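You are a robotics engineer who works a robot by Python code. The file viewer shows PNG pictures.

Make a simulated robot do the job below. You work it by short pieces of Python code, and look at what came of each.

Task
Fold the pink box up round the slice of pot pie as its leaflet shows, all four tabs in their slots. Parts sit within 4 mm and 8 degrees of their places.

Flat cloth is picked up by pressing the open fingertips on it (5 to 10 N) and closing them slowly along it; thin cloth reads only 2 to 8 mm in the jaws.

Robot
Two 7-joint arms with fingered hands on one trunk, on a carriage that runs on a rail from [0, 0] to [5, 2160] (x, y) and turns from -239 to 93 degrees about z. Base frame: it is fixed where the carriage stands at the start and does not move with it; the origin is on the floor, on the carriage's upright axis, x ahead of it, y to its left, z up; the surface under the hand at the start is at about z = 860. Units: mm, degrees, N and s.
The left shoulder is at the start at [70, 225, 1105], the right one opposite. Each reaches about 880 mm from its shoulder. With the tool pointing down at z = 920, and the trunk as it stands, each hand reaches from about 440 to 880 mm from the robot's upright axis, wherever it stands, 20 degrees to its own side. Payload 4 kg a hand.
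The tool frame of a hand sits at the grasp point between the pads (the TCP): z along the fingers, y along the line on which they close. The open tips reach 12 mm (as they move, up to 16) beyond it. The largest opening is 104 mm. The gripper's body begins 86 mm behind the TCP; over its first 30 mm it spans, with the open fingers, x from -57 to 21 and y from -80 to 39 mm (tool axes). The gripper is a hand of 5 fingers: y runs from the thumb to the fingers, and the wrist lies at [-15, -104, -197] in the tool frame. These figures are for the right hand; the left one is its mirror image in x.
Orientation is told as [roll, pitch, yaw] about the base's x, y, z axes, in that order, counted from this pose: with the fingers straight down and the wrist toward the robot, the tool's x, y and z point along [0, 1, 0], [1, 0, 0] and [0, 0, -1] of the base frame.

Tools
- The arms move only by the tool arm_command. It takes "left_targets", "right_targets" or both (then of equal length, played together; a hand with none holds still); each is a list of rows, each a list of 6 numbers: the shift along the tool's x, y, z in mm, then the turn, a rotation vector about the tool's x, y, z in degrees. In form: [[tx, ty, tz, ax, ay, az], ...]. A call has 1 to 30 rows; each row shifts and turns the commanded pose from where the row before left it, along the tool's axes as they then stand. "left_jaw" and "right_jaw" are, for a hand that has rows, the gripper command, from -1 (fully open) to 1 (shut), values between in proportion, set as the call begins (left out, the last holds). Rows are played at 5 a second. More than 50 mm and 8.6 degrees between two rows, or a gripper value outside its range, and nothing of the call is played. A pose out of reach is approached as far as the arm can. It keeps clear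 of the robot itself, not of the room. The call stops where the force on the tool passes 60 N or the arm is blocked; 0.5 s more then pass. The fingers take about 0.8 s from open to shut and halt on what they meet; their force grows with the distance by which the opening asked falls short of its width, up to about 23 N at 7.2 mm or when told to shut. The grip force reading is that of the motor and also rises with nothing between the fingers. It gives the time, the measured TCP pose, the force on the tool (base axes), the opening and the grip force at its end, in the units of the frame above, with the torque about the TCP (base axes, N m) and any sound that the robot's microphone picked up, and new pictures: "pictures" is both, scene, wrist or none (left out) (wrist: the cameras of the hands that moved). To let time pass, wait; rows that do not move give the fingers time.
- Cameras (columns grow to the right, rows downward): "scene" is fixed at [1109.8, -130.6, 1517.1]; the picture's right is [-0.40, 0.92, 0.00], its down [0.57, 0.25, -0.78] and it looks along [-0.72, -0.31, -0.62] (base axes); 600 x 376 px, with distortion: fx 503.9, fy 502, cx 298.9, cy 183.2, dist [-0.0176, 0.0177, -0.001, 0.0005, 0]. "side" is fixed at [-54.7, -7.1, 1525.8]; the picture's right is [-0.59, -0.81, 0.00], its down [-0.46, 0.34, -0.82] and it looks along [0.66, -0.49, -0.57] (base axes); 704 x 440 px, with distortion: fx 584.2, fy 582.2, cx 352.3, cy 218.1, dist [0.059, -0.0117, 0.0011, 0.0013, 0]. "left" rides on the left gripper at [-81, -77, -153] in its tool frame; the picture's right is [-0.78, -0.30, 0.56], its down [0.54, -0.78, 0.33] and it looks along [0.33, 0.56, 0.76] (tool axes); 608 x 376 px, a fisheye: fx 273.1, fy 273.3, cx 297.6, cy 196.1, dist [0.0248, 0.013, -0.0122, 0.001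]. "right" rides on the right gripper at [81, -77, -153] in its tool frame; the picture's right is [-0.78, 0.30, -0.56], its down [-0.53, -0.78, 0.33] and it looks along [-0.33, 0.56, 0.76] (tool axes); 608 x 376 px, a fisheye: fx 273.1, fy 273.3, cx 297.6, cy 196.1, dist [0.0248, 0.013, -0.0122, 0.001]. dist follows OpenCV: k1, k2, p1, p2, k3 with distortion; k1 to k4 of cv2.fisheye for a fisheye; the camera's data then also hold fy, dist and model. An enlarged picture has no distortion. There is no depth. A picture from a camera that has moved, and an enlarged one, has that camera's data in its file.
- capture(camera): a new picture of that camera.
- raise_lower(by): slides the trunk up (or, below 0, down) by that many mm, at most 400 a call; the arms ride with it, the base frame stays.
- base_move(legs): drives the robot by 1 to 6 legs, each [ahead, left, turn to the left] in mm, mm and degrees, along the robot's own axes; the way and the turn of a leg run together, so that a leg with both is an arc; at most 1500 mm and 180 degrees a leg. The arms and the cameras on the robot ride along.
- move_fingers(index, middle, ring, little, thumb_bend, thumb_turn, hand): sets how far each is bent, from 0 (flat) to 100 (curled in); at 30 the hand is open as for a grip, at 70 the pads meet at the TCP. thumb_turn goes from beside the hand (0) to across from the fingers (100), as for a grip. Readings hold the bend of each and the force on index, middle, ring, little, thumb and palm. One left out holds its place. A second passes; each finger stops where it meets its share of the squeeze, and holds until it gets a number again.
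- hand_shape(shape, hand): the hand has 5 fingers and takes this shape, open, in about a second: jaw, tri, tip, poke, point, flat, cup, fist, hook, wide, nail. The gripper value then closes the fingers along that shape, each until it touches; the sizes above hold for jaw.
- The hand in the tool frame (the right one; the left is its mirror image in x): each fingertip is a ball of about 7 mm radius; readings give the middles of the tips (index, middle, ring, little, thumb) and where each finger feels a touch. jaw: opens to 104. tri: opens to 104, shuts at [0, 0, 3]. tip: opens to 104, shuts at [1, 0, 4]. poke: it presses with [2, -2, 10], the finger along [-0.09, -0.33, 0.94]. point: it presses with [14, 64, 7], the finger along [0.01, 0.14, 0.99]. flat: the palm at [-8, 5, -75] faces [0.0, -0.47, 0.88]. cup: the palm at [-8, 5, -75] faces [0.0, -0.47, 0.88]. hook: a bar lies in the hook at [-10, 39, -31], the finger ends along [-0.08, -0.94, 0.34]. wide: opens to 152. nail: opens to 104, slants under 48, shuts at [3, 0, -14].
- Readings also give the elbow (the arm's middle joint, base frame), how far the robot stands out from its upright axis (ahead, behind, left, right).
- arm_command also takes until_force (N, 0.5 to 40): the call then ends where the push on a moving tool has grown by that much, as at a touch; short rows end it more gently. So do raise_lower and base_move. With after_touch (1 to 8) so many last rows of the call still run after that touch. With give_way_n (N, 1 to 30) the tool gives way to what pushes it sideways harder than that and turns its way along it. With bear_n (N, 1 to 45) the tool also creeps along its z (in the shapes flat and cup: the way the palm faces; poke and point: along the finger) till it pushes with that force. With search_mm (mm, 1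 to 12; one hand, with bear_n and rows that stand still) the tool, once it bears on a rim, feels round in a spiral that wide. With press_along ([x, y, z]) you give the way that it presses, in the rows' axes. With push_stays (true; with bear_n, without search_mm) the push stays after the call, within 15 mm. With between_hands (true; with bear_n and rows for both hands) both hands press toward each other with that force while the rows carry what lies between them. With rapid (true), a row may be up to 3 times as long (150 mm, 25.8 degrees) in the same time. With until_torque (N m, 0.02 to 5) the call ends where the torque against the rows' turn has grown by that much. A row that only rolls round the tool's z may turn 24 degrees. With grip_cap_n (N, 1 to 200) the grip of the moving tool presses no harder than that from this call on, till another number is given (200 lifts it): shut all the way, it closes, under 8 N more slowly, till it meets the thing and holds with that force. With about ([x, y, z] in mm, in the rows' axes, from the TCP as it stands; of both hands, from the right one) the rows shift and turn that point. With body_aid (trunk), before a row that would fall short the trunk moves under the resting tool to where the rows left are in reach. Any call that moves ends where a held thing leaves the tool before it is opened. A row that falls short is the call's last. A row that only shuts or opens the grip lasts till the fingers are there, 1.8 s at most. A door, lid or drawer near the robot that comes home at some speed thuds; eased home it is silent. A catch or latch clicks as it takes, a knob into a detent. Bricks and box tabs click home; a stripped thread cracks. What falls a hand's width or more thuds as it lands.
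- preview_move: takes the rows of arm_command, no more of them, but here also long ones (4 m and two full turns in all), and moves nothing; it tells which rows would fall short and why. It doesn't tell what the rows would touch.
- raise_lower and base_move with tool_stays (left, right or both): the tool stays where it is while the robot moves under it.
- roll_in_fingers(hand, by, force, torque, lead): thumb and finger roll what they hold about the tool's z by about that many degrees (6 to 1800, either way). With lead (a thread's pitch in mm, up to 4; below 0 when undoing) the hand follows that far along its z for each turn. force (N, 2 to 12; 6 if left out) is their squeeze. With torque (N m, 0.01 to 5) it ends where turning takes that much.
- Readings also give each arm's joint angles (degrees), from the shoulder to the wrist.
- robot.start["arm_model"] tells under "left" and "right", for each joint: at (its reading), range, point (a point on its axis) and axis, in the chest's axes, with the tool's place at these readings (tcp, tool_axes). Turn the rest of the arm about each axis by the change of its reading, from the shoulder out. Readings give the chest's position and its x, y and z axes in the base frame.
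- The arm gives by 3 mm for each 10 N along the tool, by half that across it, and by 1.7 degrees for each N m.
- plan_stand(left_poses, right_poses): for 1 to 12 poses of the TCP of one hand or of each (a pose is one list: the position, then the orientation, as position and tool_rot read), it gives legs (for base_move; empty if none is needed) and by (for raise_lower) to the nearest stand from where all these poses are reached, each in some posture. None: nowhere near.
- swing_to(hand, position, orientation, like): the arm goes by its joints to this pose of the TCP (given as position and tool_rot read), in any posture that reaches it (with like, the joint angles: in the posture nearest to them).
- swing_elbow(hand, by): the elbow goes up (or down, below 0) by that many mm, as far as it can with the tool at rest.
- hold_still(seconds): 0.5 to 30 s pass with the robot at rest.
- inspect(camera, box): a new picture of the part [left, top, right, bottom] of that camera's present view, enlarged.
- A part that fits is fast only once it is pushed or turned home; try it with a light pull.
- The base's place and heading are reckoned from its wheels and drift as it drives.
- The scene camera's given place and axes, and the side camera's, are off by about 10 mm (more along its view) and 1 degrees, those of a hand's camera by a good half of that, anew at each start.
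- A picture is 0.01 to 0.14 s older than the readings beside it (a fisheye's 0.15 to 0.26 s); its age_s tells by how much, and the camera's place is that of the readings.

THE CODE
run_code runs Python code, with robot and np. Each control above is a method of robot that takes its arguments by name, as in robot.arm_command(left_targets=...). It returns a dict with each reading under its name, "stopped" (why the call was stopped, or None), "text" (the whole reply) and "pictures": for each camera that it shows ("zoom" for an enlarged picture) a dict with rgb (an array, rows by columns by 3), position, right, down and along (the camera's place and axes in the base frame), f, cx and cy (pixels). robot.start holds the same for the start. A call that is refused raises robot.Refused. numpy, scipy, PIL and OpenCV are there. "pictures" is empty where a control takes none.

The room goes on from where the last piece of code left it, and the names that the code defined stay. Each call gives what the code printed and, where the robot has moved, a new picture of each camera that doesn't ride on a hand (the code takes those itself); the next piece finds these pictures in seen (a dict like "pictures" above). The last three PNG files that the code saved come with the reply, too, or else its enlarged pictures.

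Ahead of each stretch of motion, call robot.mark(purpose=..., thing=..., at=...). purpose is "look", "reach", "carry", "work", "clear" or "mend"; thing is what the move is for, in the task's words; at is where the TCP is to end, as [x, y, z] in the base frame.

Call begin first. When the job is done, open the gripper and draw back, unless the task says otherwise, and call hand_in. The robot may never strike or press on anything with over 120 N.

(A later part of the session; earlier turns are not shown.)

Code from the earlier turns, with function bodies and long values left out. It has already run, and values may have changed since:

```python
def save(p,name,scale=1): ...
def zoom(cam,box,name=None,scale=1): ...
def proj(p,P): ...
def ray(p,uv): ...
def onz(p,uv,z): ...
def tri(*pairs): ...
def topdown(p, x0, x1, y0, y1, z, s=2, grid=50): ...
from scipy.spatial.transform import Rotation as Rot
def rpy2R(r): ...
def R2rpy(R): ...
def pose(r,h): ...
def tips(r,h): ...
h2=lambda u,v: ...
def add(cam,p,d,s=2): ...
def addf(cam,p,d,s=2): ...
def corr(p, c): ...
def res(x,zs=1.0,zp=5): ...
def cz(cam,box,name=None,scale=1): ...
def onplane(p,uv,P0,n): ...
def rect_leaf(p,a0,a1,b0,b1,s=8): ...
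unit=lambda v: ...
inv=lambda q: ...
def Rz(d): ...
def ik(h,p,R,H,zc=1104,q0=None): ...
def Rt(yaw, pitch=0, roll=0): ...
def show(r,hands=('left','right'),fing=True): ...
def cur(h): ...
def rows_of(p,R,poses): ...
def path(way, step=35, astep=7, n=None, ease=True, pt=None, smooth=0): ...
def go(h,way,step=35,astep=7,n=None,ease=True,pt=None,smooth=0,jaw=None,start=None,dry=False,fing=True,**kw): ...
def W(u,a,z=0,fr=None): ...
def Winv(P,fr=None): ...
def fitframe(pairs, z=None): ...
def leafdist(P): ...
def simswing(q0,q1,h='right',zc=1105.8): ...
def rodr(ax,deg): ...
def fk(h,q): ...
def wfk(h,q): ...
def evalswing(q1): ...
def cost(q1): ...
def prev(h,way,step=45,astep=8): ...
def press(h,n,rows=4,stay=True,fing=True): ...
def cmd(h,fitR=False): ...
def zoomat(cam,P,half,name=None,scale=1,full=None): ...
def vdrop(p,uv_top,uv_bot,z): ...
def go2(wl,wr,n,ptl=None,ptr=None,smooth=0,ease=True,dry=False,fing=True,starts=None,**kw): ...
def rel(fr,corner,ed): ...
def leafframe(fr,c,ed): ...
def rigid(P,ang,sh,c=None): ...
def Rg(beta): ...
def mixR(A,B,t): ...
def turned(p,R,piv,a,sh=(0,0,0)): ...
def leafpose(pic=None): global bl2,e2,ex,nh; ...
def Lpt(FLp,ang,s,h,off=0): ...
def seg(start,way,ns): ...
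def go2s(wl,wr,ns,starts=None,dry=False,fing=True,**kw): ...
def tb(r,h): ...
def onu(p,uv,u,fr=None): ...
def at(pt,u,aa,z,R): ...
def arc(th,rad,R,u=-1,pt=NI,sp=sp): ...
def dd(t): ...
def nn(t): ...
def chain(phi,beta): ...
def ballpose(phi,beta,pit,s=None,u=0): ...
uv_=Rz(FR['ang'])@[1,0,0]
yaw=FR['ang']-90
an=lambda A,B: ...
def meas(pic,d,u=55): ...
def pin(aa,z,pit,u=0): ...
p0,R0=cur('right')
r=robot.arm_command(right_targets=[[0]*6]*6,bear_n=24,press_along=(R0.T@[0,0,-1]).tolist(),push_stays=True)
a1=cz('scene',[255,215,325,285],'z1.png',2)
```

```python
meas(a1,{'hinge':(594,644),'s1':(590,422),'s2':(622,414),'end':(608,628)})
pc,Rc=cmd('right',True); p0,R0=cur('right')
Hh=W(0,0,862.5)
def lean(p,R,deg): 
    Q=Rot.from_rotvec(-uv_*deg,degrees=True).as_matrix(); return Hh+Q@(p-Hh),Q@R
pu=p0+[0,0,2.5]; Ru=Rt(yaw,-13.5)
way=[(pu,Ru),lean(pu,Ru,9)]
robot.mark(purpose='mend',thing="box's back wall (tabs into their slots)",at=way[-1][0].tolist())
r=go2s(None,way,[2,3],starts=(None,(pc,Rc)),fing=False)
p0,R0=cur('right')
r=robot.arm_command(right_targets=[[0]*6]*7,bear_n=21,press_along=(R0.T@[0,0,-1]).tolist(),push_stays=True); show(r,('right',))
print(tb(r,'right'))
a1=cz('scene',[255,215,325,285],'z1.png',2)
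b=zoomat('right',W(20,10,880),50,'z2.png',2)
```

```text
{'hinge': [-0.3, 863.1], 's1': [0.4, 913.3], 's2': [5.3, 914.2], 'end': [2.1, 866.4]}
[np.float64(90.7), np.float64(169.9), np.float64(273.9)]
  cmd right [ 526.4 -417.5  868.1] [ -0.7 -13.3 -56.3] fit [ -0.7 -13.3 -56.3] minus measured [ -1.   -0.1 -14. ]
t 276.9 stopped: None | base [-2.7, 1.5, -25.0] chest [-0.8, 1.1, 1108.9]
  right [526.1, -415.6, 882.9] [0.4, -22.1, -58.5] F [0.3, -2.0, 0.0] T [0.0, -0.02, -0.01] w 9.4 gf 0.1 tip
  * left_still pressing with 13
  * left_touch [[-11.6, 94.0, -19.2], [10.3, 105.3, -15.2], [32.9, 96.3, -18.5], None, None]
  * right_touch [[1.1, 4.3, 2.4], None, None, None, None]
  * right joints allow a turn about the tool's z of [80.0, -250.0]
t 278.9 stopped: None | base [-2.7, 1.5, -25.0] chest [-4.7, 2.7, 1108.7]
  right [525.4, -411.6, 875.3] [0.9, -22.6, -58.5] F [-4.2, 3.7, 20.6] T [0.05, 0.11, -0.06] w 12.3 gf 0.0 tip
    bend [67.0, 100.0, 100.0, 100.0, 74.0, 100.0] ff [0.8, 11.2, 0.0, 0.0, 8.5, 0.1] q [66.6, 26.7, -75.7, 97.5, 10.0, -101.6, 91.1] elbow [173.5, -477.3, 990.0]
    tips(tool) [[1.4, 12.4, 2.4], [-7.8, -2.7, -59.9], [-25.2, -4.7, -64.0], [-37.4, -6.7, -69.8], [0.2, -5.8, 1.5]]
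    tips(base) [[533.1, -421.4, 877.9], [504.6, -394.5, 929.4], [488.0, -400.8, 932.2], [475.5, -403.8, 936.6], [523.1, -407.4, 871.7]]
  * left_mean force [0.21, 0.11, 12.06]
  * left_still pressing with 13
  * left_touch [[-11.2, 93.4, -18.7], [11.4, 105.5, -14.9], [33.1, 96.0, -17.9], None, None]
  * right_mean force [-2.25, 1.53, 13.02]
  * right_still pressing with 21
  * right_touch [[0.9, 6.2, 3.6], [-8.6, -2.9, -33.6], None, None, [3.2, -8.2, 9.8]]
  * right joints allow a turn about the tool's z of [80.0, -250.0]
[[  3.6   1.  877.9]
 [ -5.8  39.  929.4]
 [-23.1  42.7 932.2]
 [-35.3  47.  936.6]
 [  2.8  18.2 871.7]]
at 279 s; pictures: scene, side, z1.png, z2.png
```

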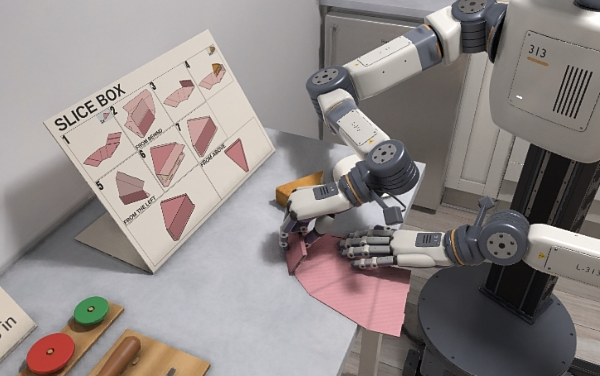

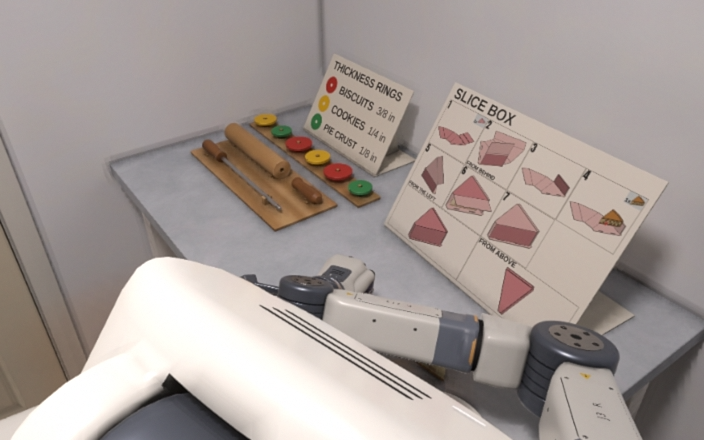

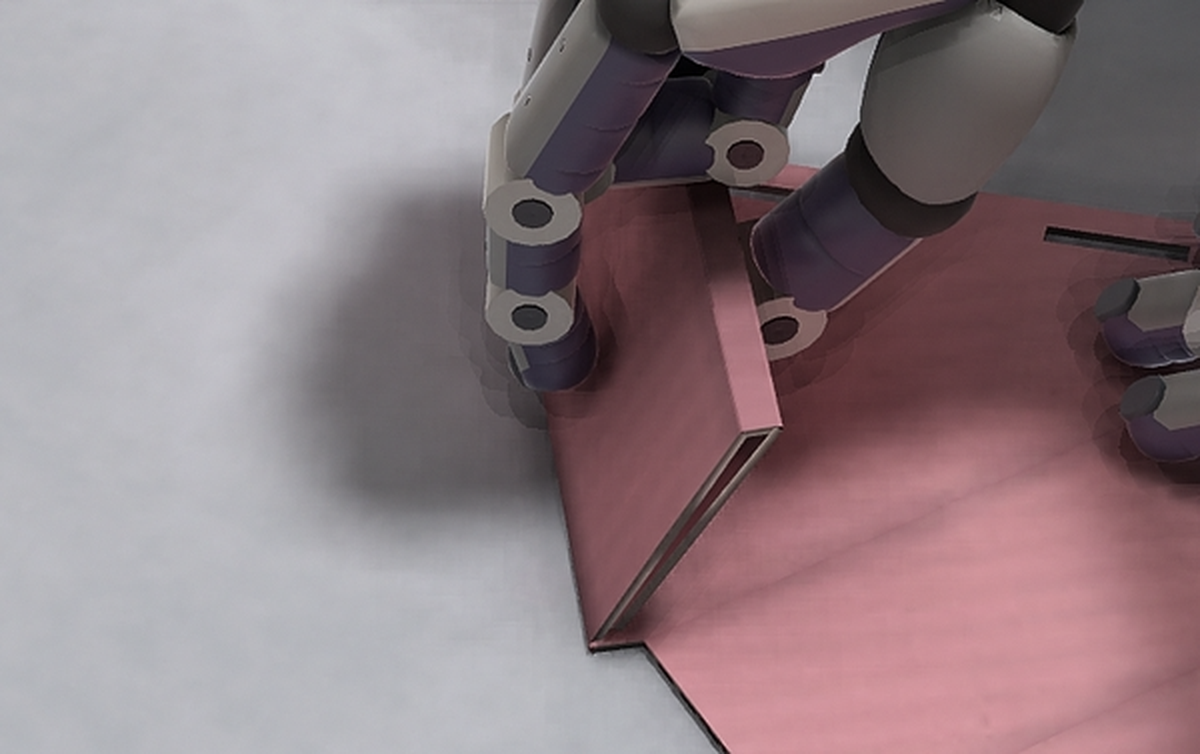

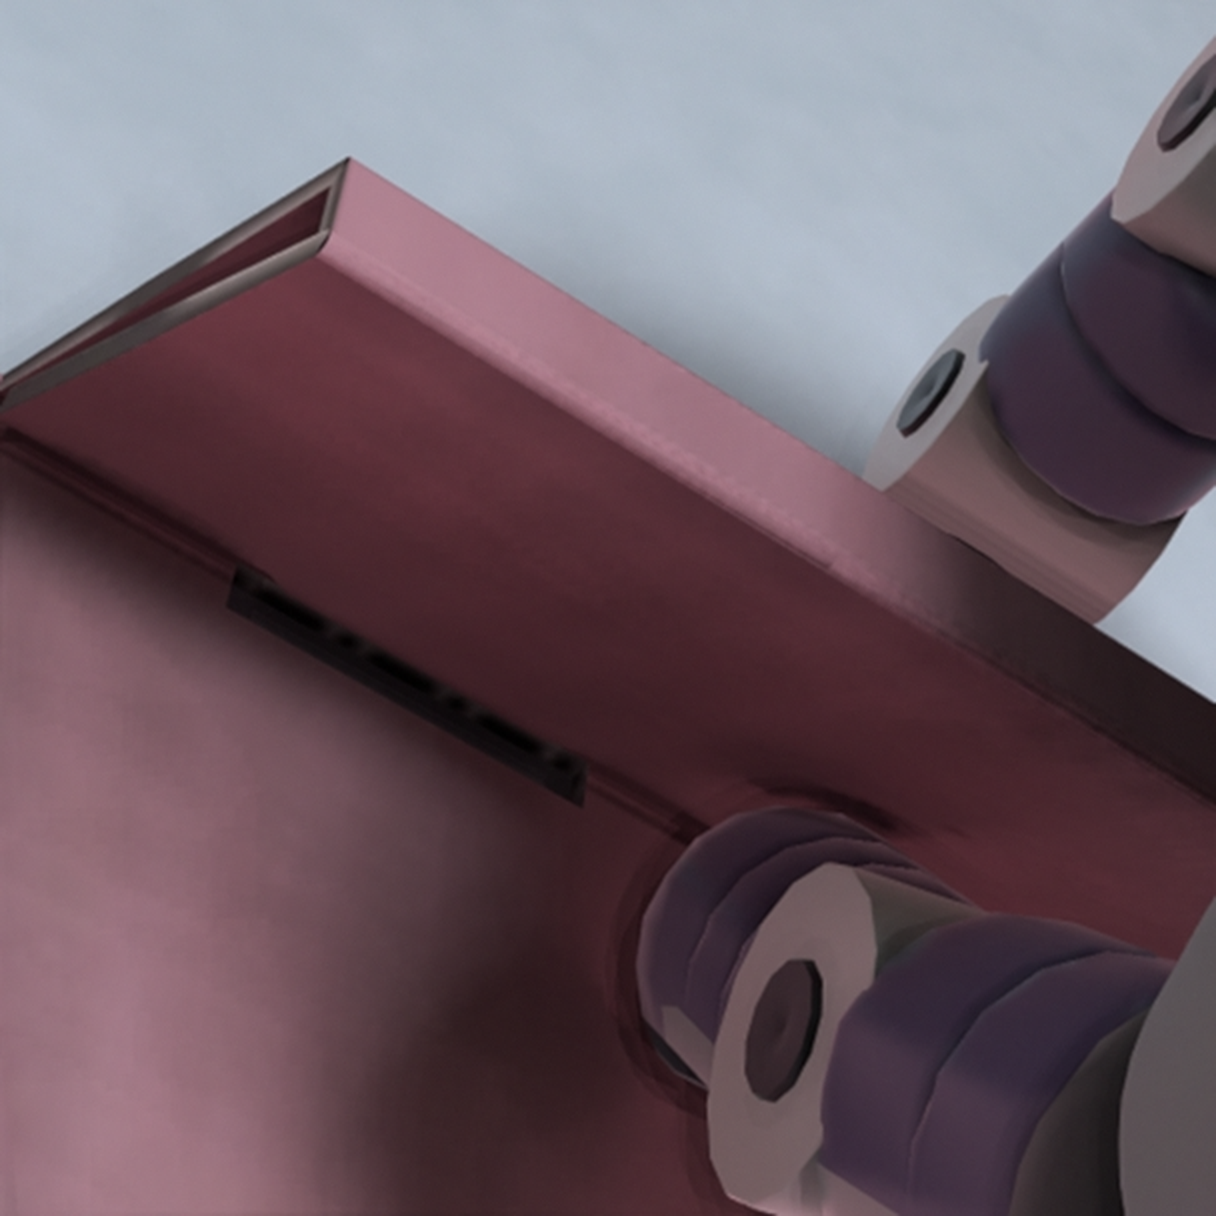

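```python
meas(a1,{'hinge':(594,644),'s1':(745,435),'s2':(774,432),'end':(610,630)})
pc,Rc=cmd('right',True); p0,R0=cur('right')
way=[(p0+[0,0,7],Rt(yaw,-21)),pin(10,888,-12)]
robot.mark(purpose='mend',thing="box's back wall (let it spring upright)",at=way[-1][0].tolist())
r=go2s(None,way,[2,3],starts=(None,(pc,Rc)),right_jaw=0.5)
print(tb(r,'right'))
a1=cz('scene',[255,215,325,285],'z1.png',2)
b=zoomat('right',W(20,10,880),50,'z2.png',2)
```

```text
{'hinge': [-0.3, 863.1], 's1': [24.3, 906.3], 's2': [28.9, 906.1], 'end': [2.4, 865.9]}
[np.float64(119.7), np.float64(181.7), np.float64(303.4)]
  cmd right [ 525.6 -414.1  863. ] [ -0.6 -21.7 -57.7] fit [ -0.6 -21.7 -57.7] minus measured [  0.2  -2.5 -12.3]
t 280.4 stopped: None | base [-2.7, 1.5, -25.0] chest [-0.8, 1.2, 1109.2]
  right [525.9, -416.0, 892.8] [1.1, -12.5, -57.9] F [0.3, 0.0, 0.4] T [0.0, 0.03, 0.0] w 28.0 gf 0.1 tip
    bend [60.0, 90.0, 95.0, 96.0, 59.0, 100.0] ff [0.1, 0.7, 0.0, 0.0, 0.0, 0.0] q [68.2, 27.4, -68.9, 95.7, 21.0, -101.3, 85.2] elbow [175.6, -483.3, 1000.4]
    tips(tool) [[0.0, 20.0, 2.7], [-9.2, -3.5, -41.8], [-25.5, -6.5, -54.6], [-35.9, -9.0, -61.8], [0.0, -20.9, 2.6]]
    tips(base) [[536.6, -433.0, 894.5], [510.8, -410.8, 932.7], [493.8, -414.8, 944.2], [482.8, -417.1, 950.5], [515.4, -399.2, 885.7]]
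  * left_still pressing with 13
  * left_touch [[-11.6, 94.2, -19.1], [9.2, 104.0, -17.0], [32.5, 94.8, -17.6], None, None]
  * right_touch [None, [-10.1, 16.9, -21.4], None, None, None]
  * right joints allow a turn about the tool's z of [100.0, -230.0]
[[  0.3 -10.7 894.5]
 [ -9.4  22.  932.7]
 [-25.9  27.8 944.2]
 [-36.4  31.8 950.5]
 [  0.7  29.3 885.7]]
at 281 s; pictures: scene, side, z1.png, z2.png
```

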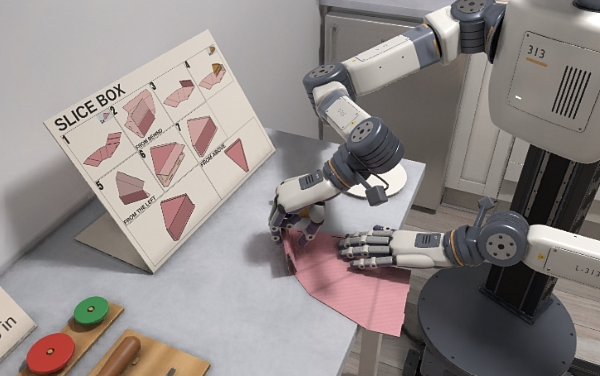

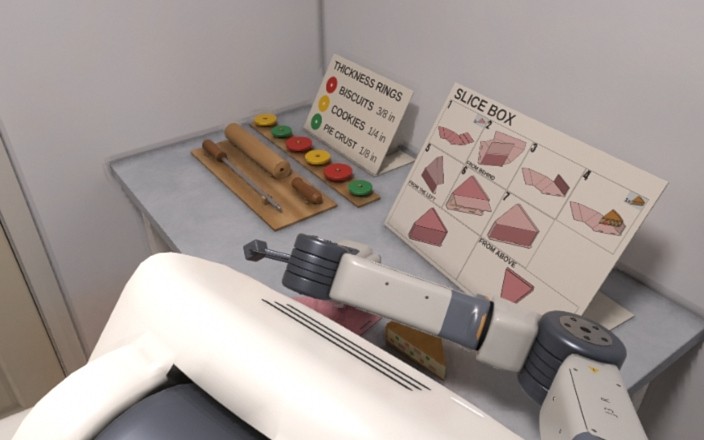

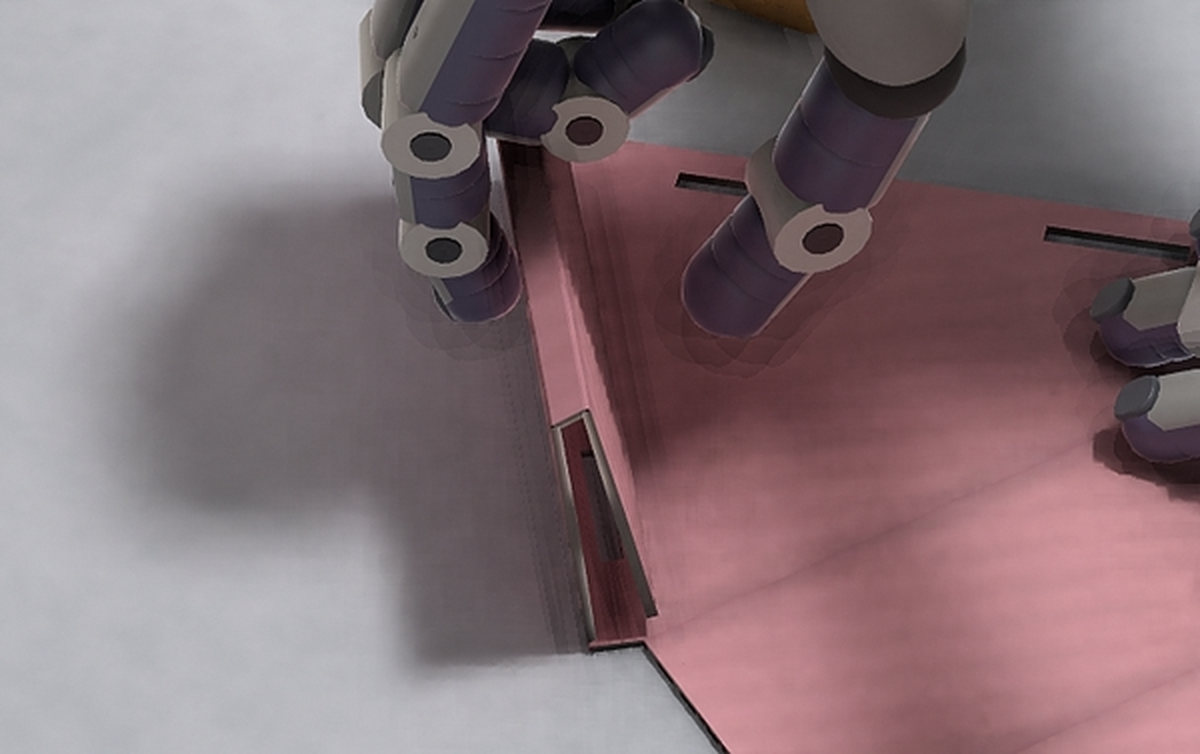

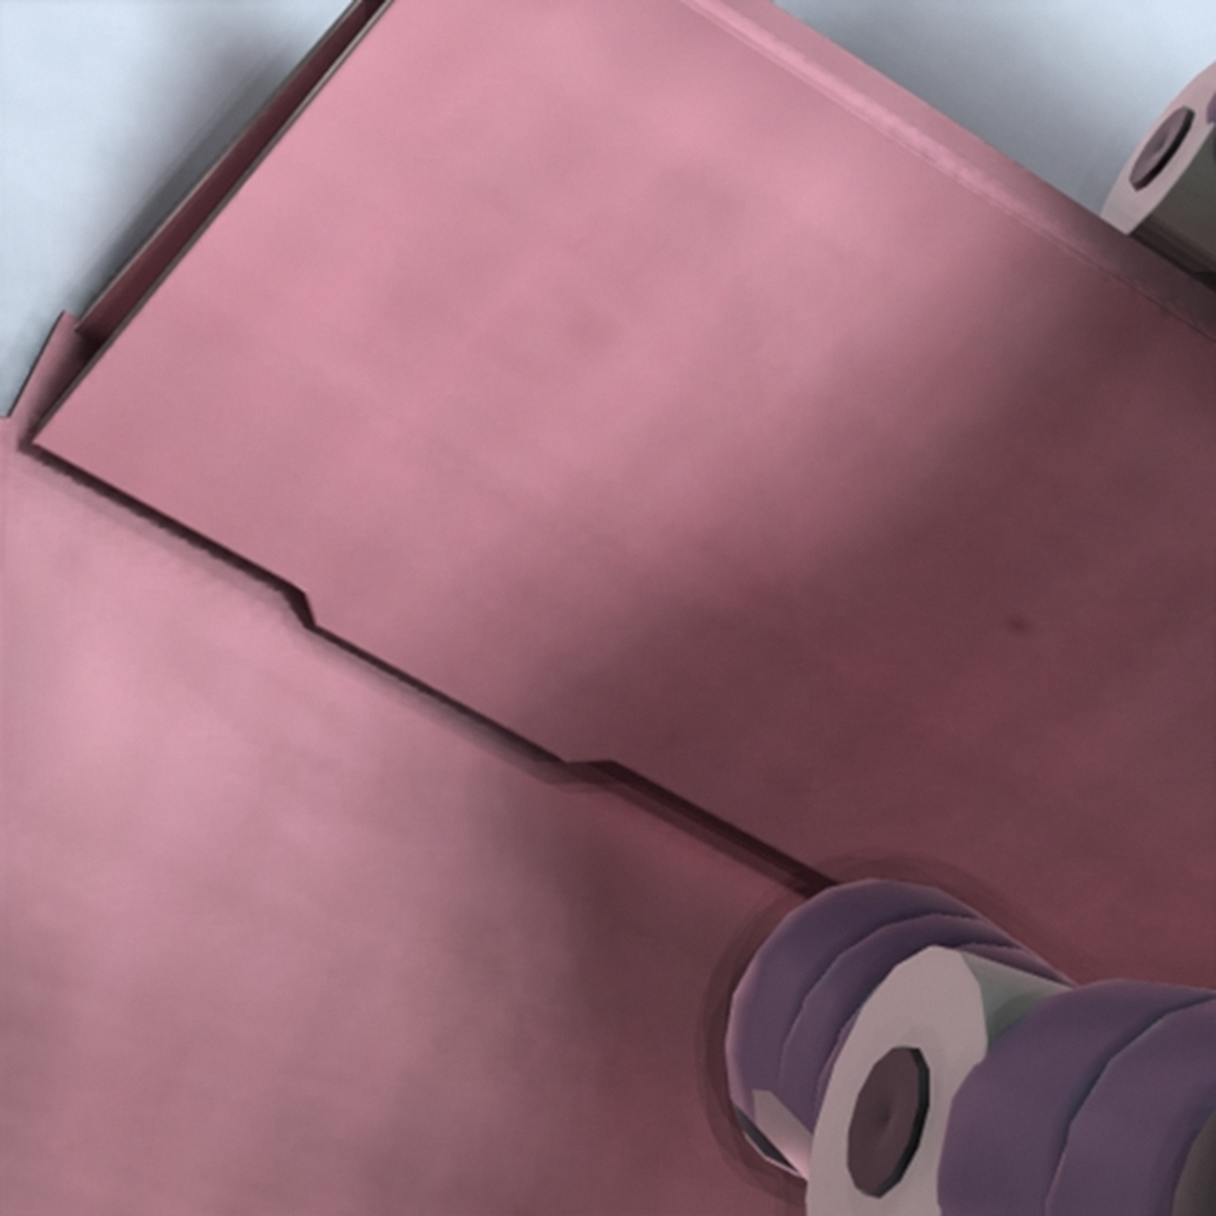

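```python
meas(a1,{'hinge':(594,644),'s1':(557,430),'s2':(584,413),'end':(652,615)})
r=robot.move_fingers(hand='right',middle=100,ring=100,little=100,thumb_bend=66); show(r,('right',))
print(tb(r,'right'))
a1=cz('scene',[255,215,325,285],'z1.png',2)
b=zoomat('right',W(20,10,880),50,'z2.png',2)
```

```text
{'hinge': [-0.3, 863.1], 's1': [-4.7, 912.5], 's2': [-0.5, 915.4], 'end': [9.1, 868.1]}
[np.float64(84.8), np.float64(145.0), np.float64(258.5)]
t 282.0 stopped: None | base [-2.7, 1.5, -25.0] chest [-0.8, 1.4, 1109.3]
  right [525.9, -416.1, 892.5] [1.1, -12.4, -58.0] F [0.1, -0.7, -0.4] T [0.01, -0.03, 0.04] w 18.3 gf 0.0 fingers
    bend [60.0, 100.0, 100.0, 100.0, 65.0, 100.0] ff [0.0, 0.1, 0.1, 0.1, 0.0, 0.0] q [68.1, 27.5, -68.8, 95.7, 21.0, -101.3, 85.3] elbow [173.6, -481.4, 1002.5]
    tips(tool) [[0.0, 20.0, 2.7], [-9.7, -7.5, -58.2], [-24.6, -8.8, -62.3], [-35.9, -9.1, -67.3], [0.8, -14.5, 3.2]]
    tips(base) [[536.6, -433.1, 894.2], [506.2, -405.1, 947.5], [492.4, -411.2, 951.0], [482.1, -416.1, 955.6], [519.5, -404.2, 886.3]]
  * left_mean force [-0.45, 1.53, 13.25]
  * left_still pressing with 13
  * left_touch [[-11.9, 95.1, -18.5], [10.0, 104.9, -15.0], [33.6, 95.8, -18.0], None, None]
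  * right_mean force [0.27, -0.07, 0.14]
[[  0.2 -10.8 894.2]
 [-10.1  29.3 947.5]
 [-25.1  31.5 951. ]
 [-36.5  33.  955.6]
 [  1.5  22.8 886.3]]
at 282 s; pictures: scene, side, z1.png, z2.png
```

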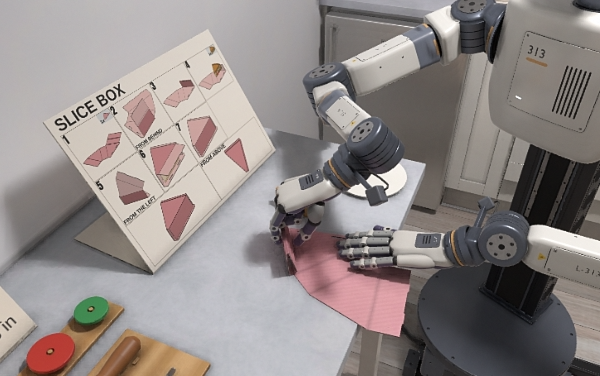

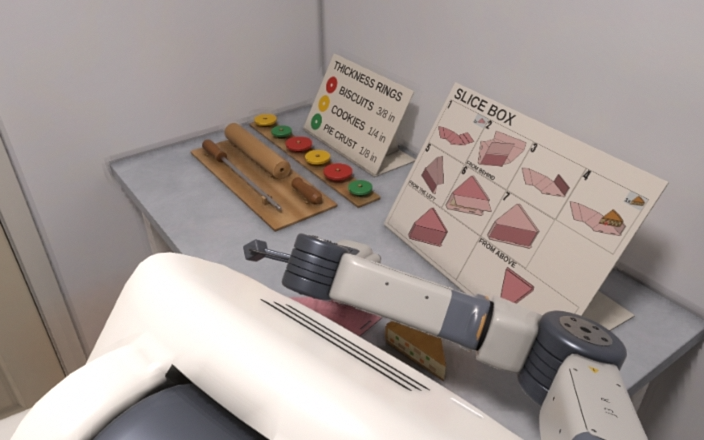

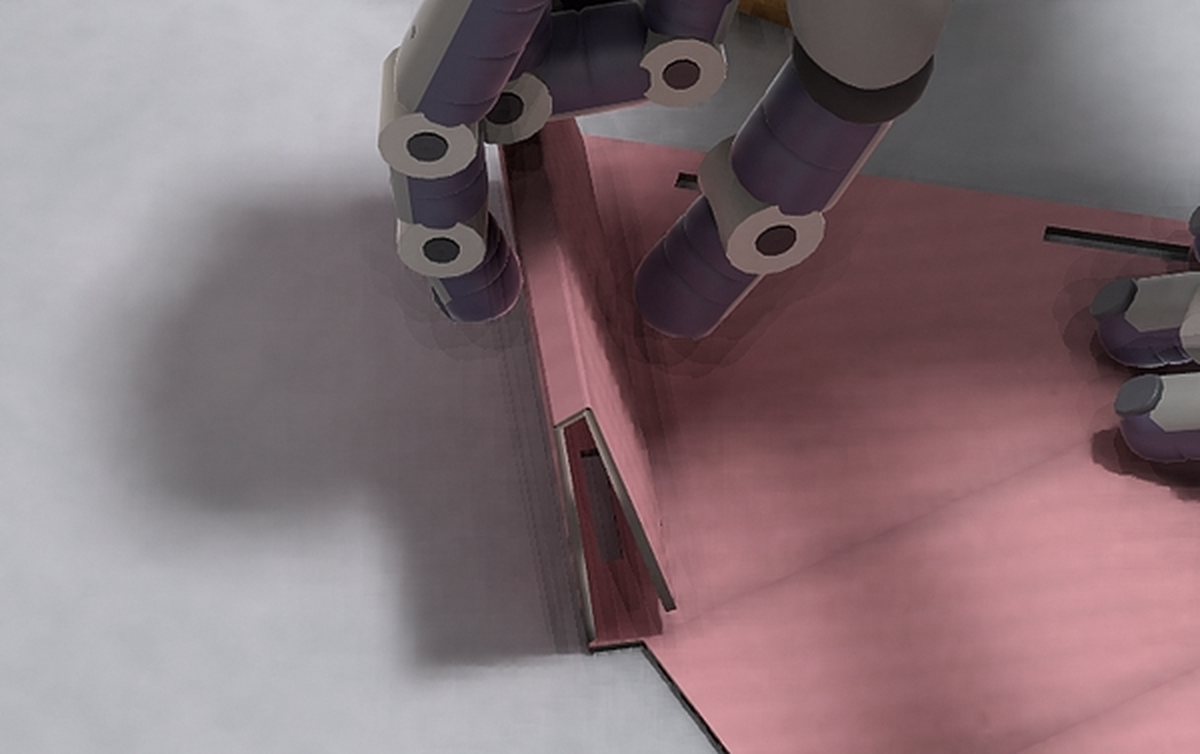

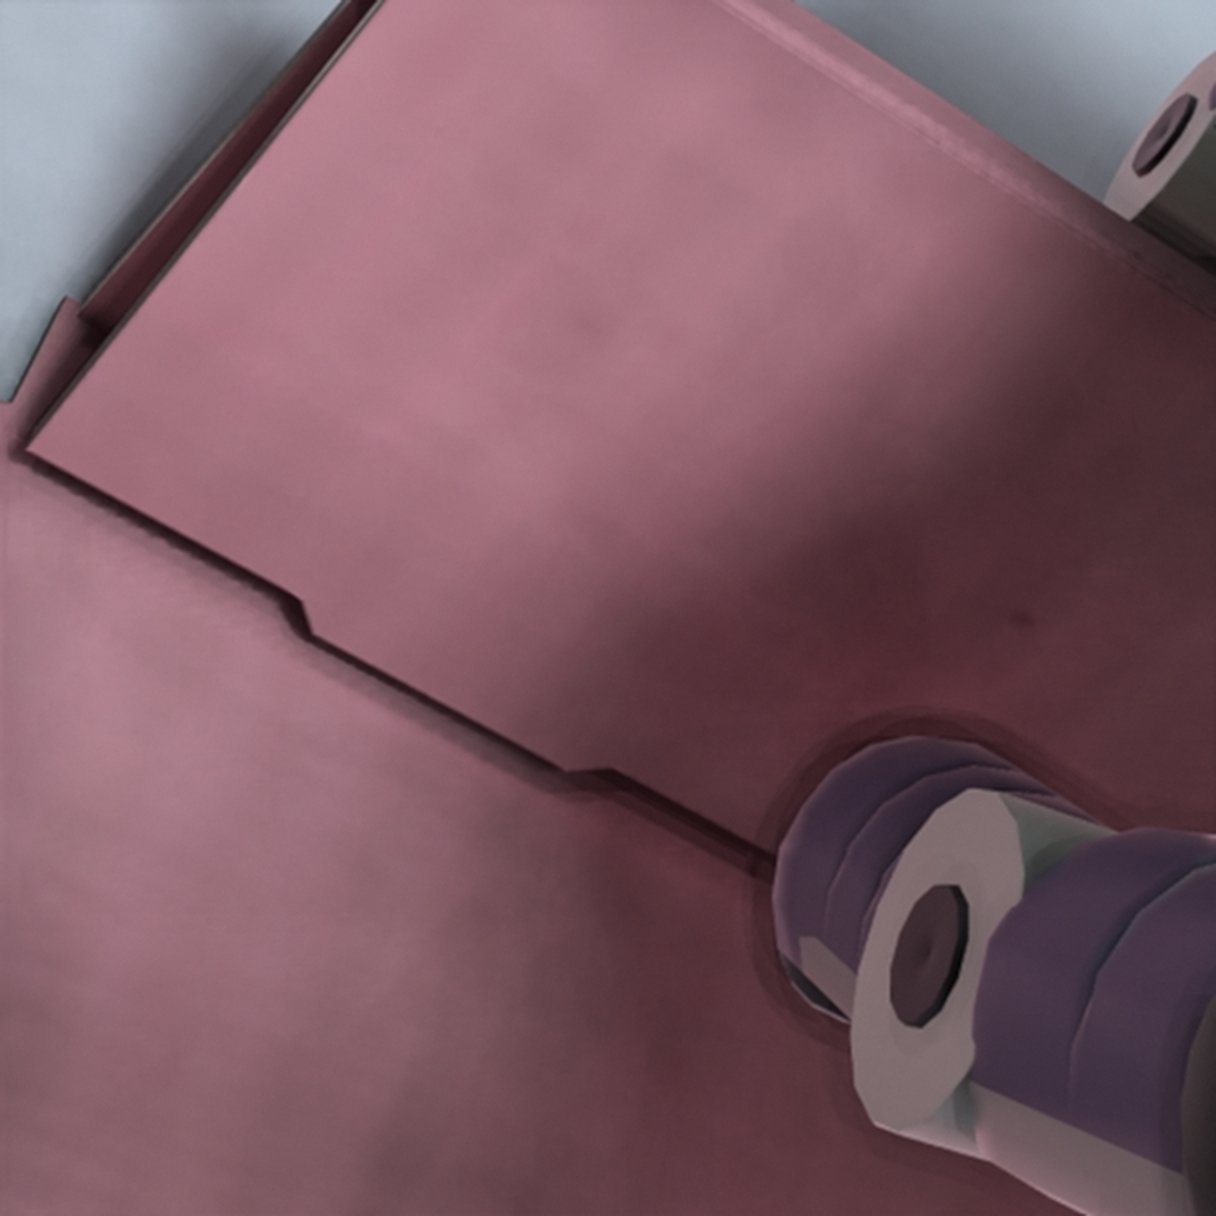

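```python
meas(a1,{'hinge':(594,644),'s1':(559,430),'s2':(586,411),'end':(671,608)})
p0,R0=cur('right')
for nme,uv,u in (('mPIP',(505,108),-2),('mDIP',(681,73),-2)):
    q=onu(a1,h2(*uv),u); print(nme,q.round(1),'tool',(R0.T@(W(*q)-p0)).round(1))
robot.mark(purpose='work',thing="box's back wall (tabs onto the base before their slots)",at=pin(9,886,-17)[0].tolist())
r=robot.move_fingers(hand='right',index=66,thumb_bend=68); show(r,('right',))
r=go2s(None,[pin(9,887,-17)],[2],starts=(None,(cur('right')[0],Rt(yaw,-12.4,-1))))
print(tb(r,'right'))
a1=cz('scene',[255,215,325,285],'z1.png',2)
b=zoomat('right',W(20,10,880),50,'z2.png',2)
```

```text
{'hinge': [-0.3, 863.1], 's1': [-4.4, 912.4], 's2': [-0.2, 915.8], 'end': [12.2, 869.2]}
[np.float64(85.2), np.float64(141.3), np.float64(255.1)]
mPIP [ -2.   -4.9 927.2] tool [ -1.7  21.4 -30.9]
mDIP [ -2.   23.5 930.3] tool [ -1.8  -5.7 -40. ]
t 283.5 stopped: None | base [-2.7, 1.5, -25.0] chest [-0.7, 1.2, 1109.3]
  right [526.5, -415.5, 891.1] [1.1, -12.4, -58.0] F [0.1, -0.5, 0.2] T [-0.01, -0.01, -0.03] w 8.5 gf 0.8 fingers
    bend [66.0, 100.0, 100.0, 100.0, 67.0, 100.0] ff [1.0, 0.1, 0.0, 0.0, 0.5, 0.0] q [68.1, 27.5, -68.9, 95.7, 21.0, -101.3, 85.3] elbow [172.8, -486.8, 1001.2]
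    tips(tool) [[6.4, 12.7, 4.3], [-9.7, -7.5, -58.2], [-24.6, -8.8, -62.3], [-35.9, -9.1, -67.3], [0.1, -9.6, 3.2]]
    tips(base) [[539.0, -423.3, 889.7], [506.8, -404.5, 946.1], [493.0, -410.6, 949.6], [482.7, -415.5, 954.2], [522.0, -408.0, 885.9]]
  * left_mean force [-0.21, 2.12, 12.98]
  * left_still pressing with 13
  * left_touch [[-12.3, 93.8, -19.2], [9.7, 105.2, -15.2], [34.1, 96.1, -18.7], None, None]
  * right_mean force [0.04, -1.04, 0.3]
  * right_touch [[5.7, 6.1, 2.9], None, None, None, [0.2, -3.0, 4.1]]
t 284.8 stopped: stopped in row 2 (right hand): the held thing left the tool; the commanded pose is now the measured one | base [-2.7, 1.5, -25.0] chest [-0.7, 1.3, 1109.3]
  right [525.5, -416.8, 890.6] [2.4, -17.2, -58.4] F [0.6, -1.2, 0.8] T [-0.01, 0.01, -0.07] w 8.6 gf 1.2 fingers
    bend [66.0, 100.0, 100.0, 100.0, 67.0, 100.0] ff [1.5, 0.0, 0.0, 0.0, 0.2, 0.0] q [67.2, 28.2, -70.8, 98.2, 15.9, -100.9, 87.9] elbow [169.0, -484.6, 996.7]
    tips(tool) [[6.4, 12.7, 4.3], [-9.7, -7.5, -58.2], [-24.6, -8.8, -62.3], [-35.9, -9.1, -67.3], [-1.3, -10.8, 2.7]]
    tips(base) [[538.1, -424.7, 890.5], [502.5, -402.5, 943.5], [488.5, -408.5, 946.5], [477.8, -413.1, 950.7], [519.5, -409.3, 884.8]]
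  * left_still pressing with 13
  * left_touch [[-11.9, 93.7, -19.4], [10.4, 105.0, -14.7], [31.9, 96.0, -18.2], None, None]
  * right_touch [[7.0, 5.7, 3.1], None, None, None, None]
  * right joints allow a turn about the tool's z of [90.0, -240.0]
  * stopped in row 2 (right hand) the held thing left the tool; the commanded pose is now the measured one
[[  6.   -4.5 890.5]
 [-11.9  33.4 943.5]
 [-26.9  36.  946.5]
 [-38.4  37.8 950.7]
 [ -1.3  18.5 884.8]]
at 285 s; pictures: scene, side, z1.png, z2.png
```

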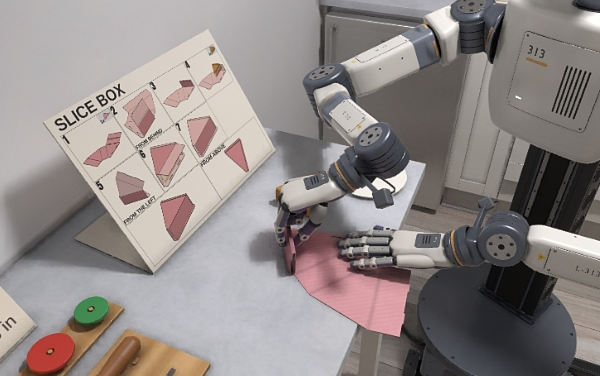

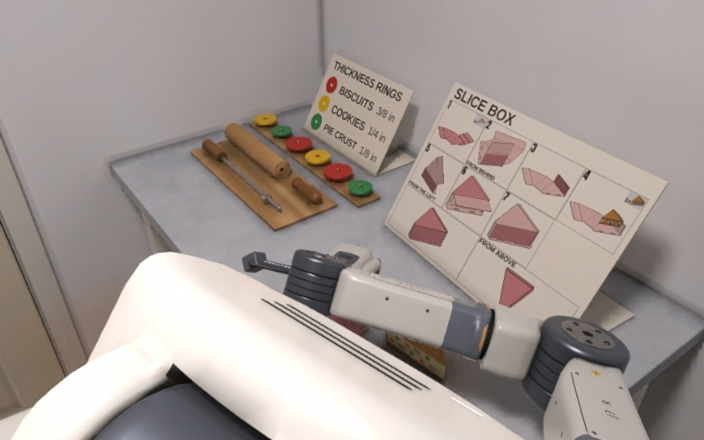

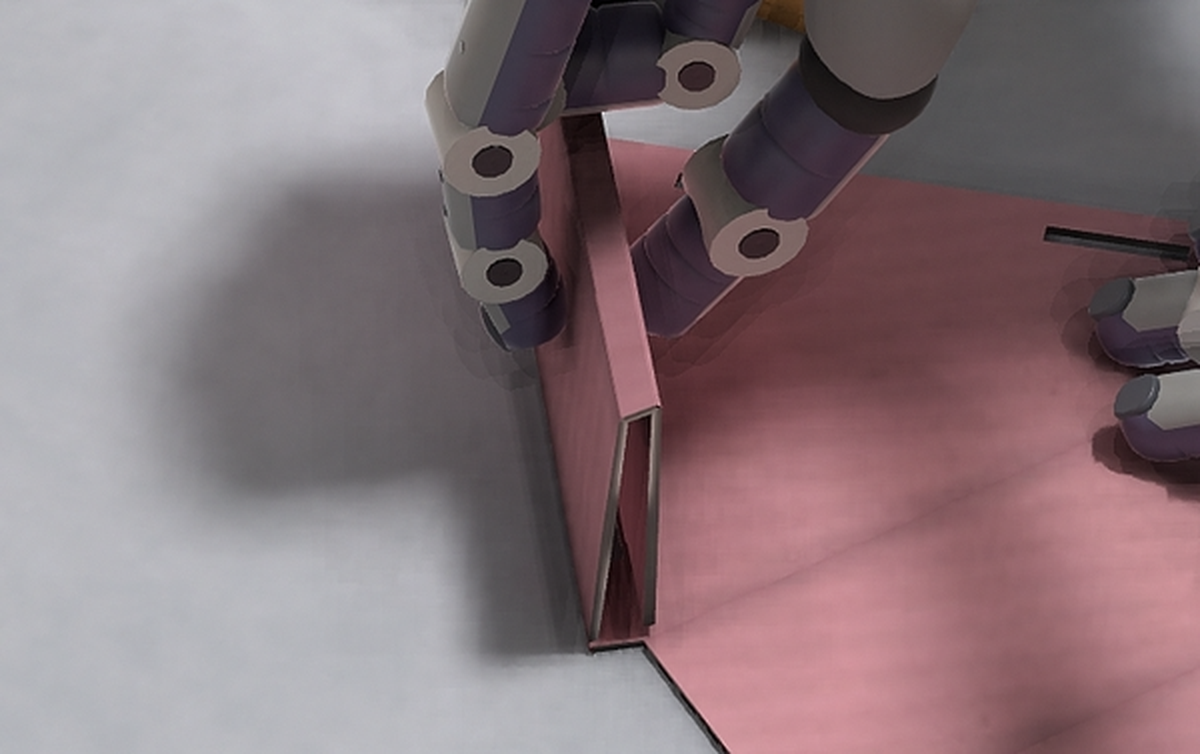

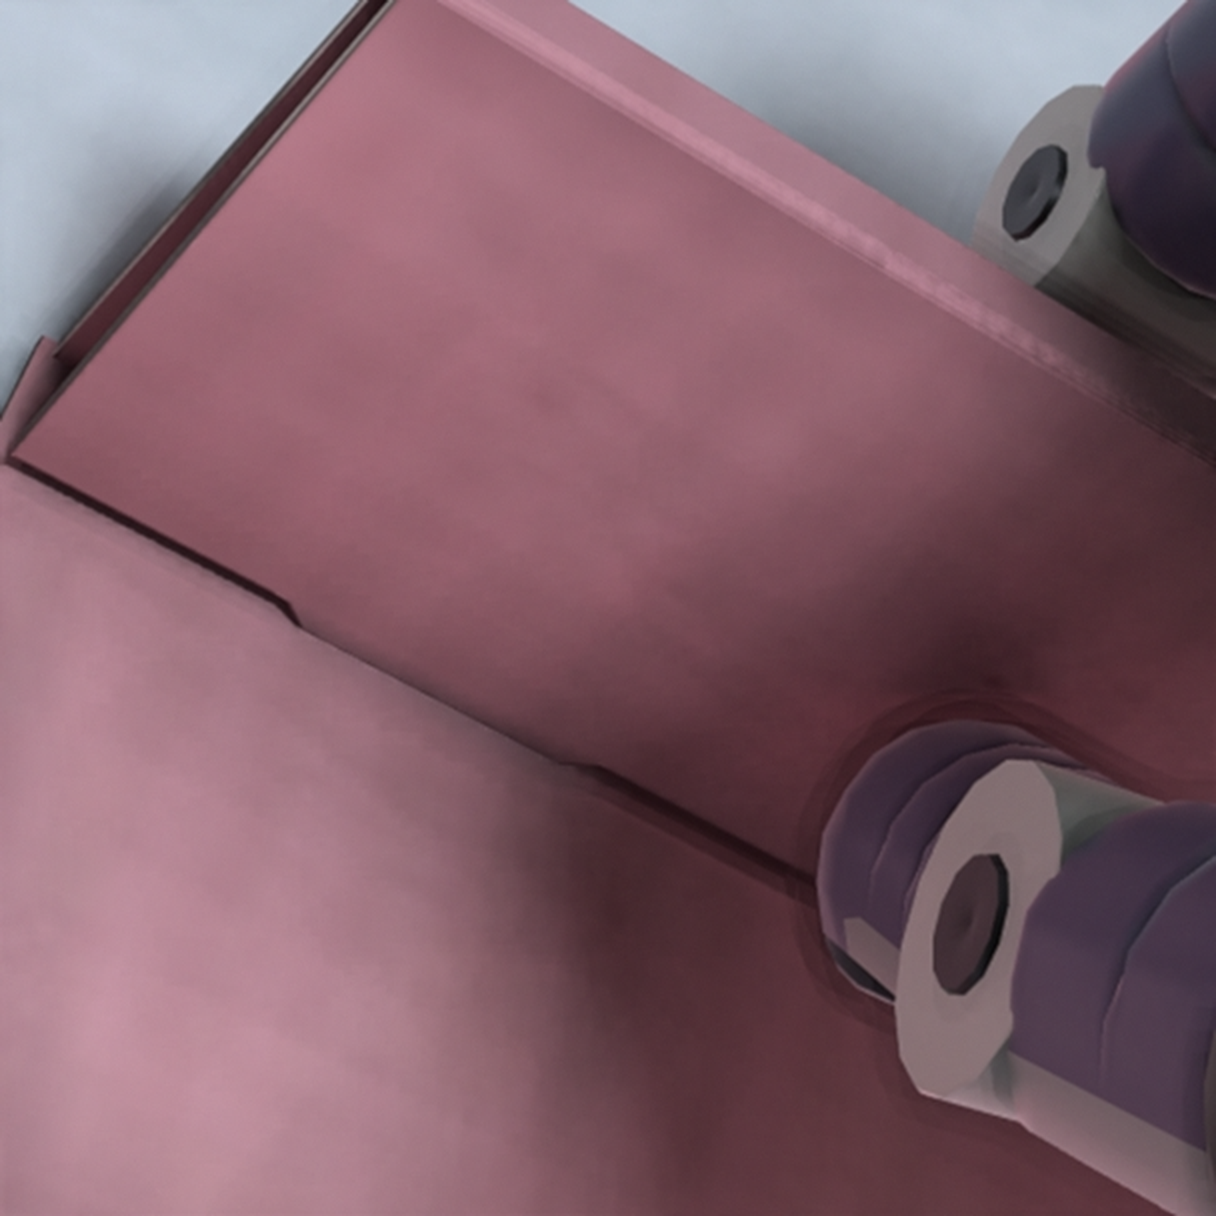

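```python
meas(a1,{'hinge':(594,644),'s1':(624,420),'s2':(656,410),'end':(649,624)})
p0,R0=cur('right')
robot.mark(purpose='work',thing="box's back wall (press the tabs home)",at=(p0+[0,0,-6]).tolist())
r=robot.arm_command(right_targets=[[0]*6]*6,bear_n=12,press_along=(R0.T@[0,0,-1]).tolist(),push_stays=True); show(r,('right',))
print(tb(r,'right'))
a1=cz('scene',[255,215,325,285],'z1.png',2)
b=zoomat('right',W(20,10,880),50,'z2.png',2)
```

```text
{'hinge': [-0.3, 863.1], 's1': [5.6, 912.8], 's2': [10.6, 914.1], 'end': [8.6, 866.1]}
[np.float64(96.7), np.float64(165.2), np.float64(272.3)]
t 286.5 stopped: None | base [-2.7, 1.5, -25.0] chest [-2.6, 1.9, 1110.0]
  right [524.6, -417.9, 884.9] [2.5, -17.7, -58.4] F [-1.1, -0.5, 12.5] T [-0.08, 0.09, -0.01] w 9.7 gf 6.5 fingers
    bend [65.0, 100.0, 100.0, 100.0, 68.0, 100.0] ff [1.0, 12.7, 0.1, 0.0, 0.1, 0.0] q [66.4, 28.1, -71.0, 97.9, 14.9, -100.3, 88.3] elbow [168.1, -483.6, 990.3]
    tips(tool) [[6.9, 12.8, 3.9], [-10.8, -7.3, -56.5], [-24.6, -8.8, -62.3], [-35.9, -9.1, -67.3], [-1.1, -9.7, 3.1]]
    tips(base) [[537.6, -425.5, 885.4], [500.7, -404.4, 936.0], [487.2, -409.2, 940.5], [476.5, -413.8, 944.7], [519.4, -411.3, 879.0]]
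  * left_mean force [-0.13, 0.7, 12.91]
  * left_still pressing with 13
  * left_touch [[-11.1, 94.1, -19.1], [11.3, 105.3, -15.2], [33.3, 95.5, -18.6], None, None]
  * right_mean force [0.17, -0.63, 8.13]
  * right_still pressing with 12
  * right_touch [[7.7, 7.3, 3.1], [-11.0, 8.1, -28.0], None, None, None]
  * right joints allow a turn about the tool's z of [90.0, -240.0]
[[  5.2  -4.9 885.4]
 [-14.4  32.8 936. ]
 [-28.4  36.  940.5]
 [-39.9  37.9 944.7]
 [ -2.4  16.8 879. ]]
at 287 s; pictures: scene, side, z1.png, z2.png
```

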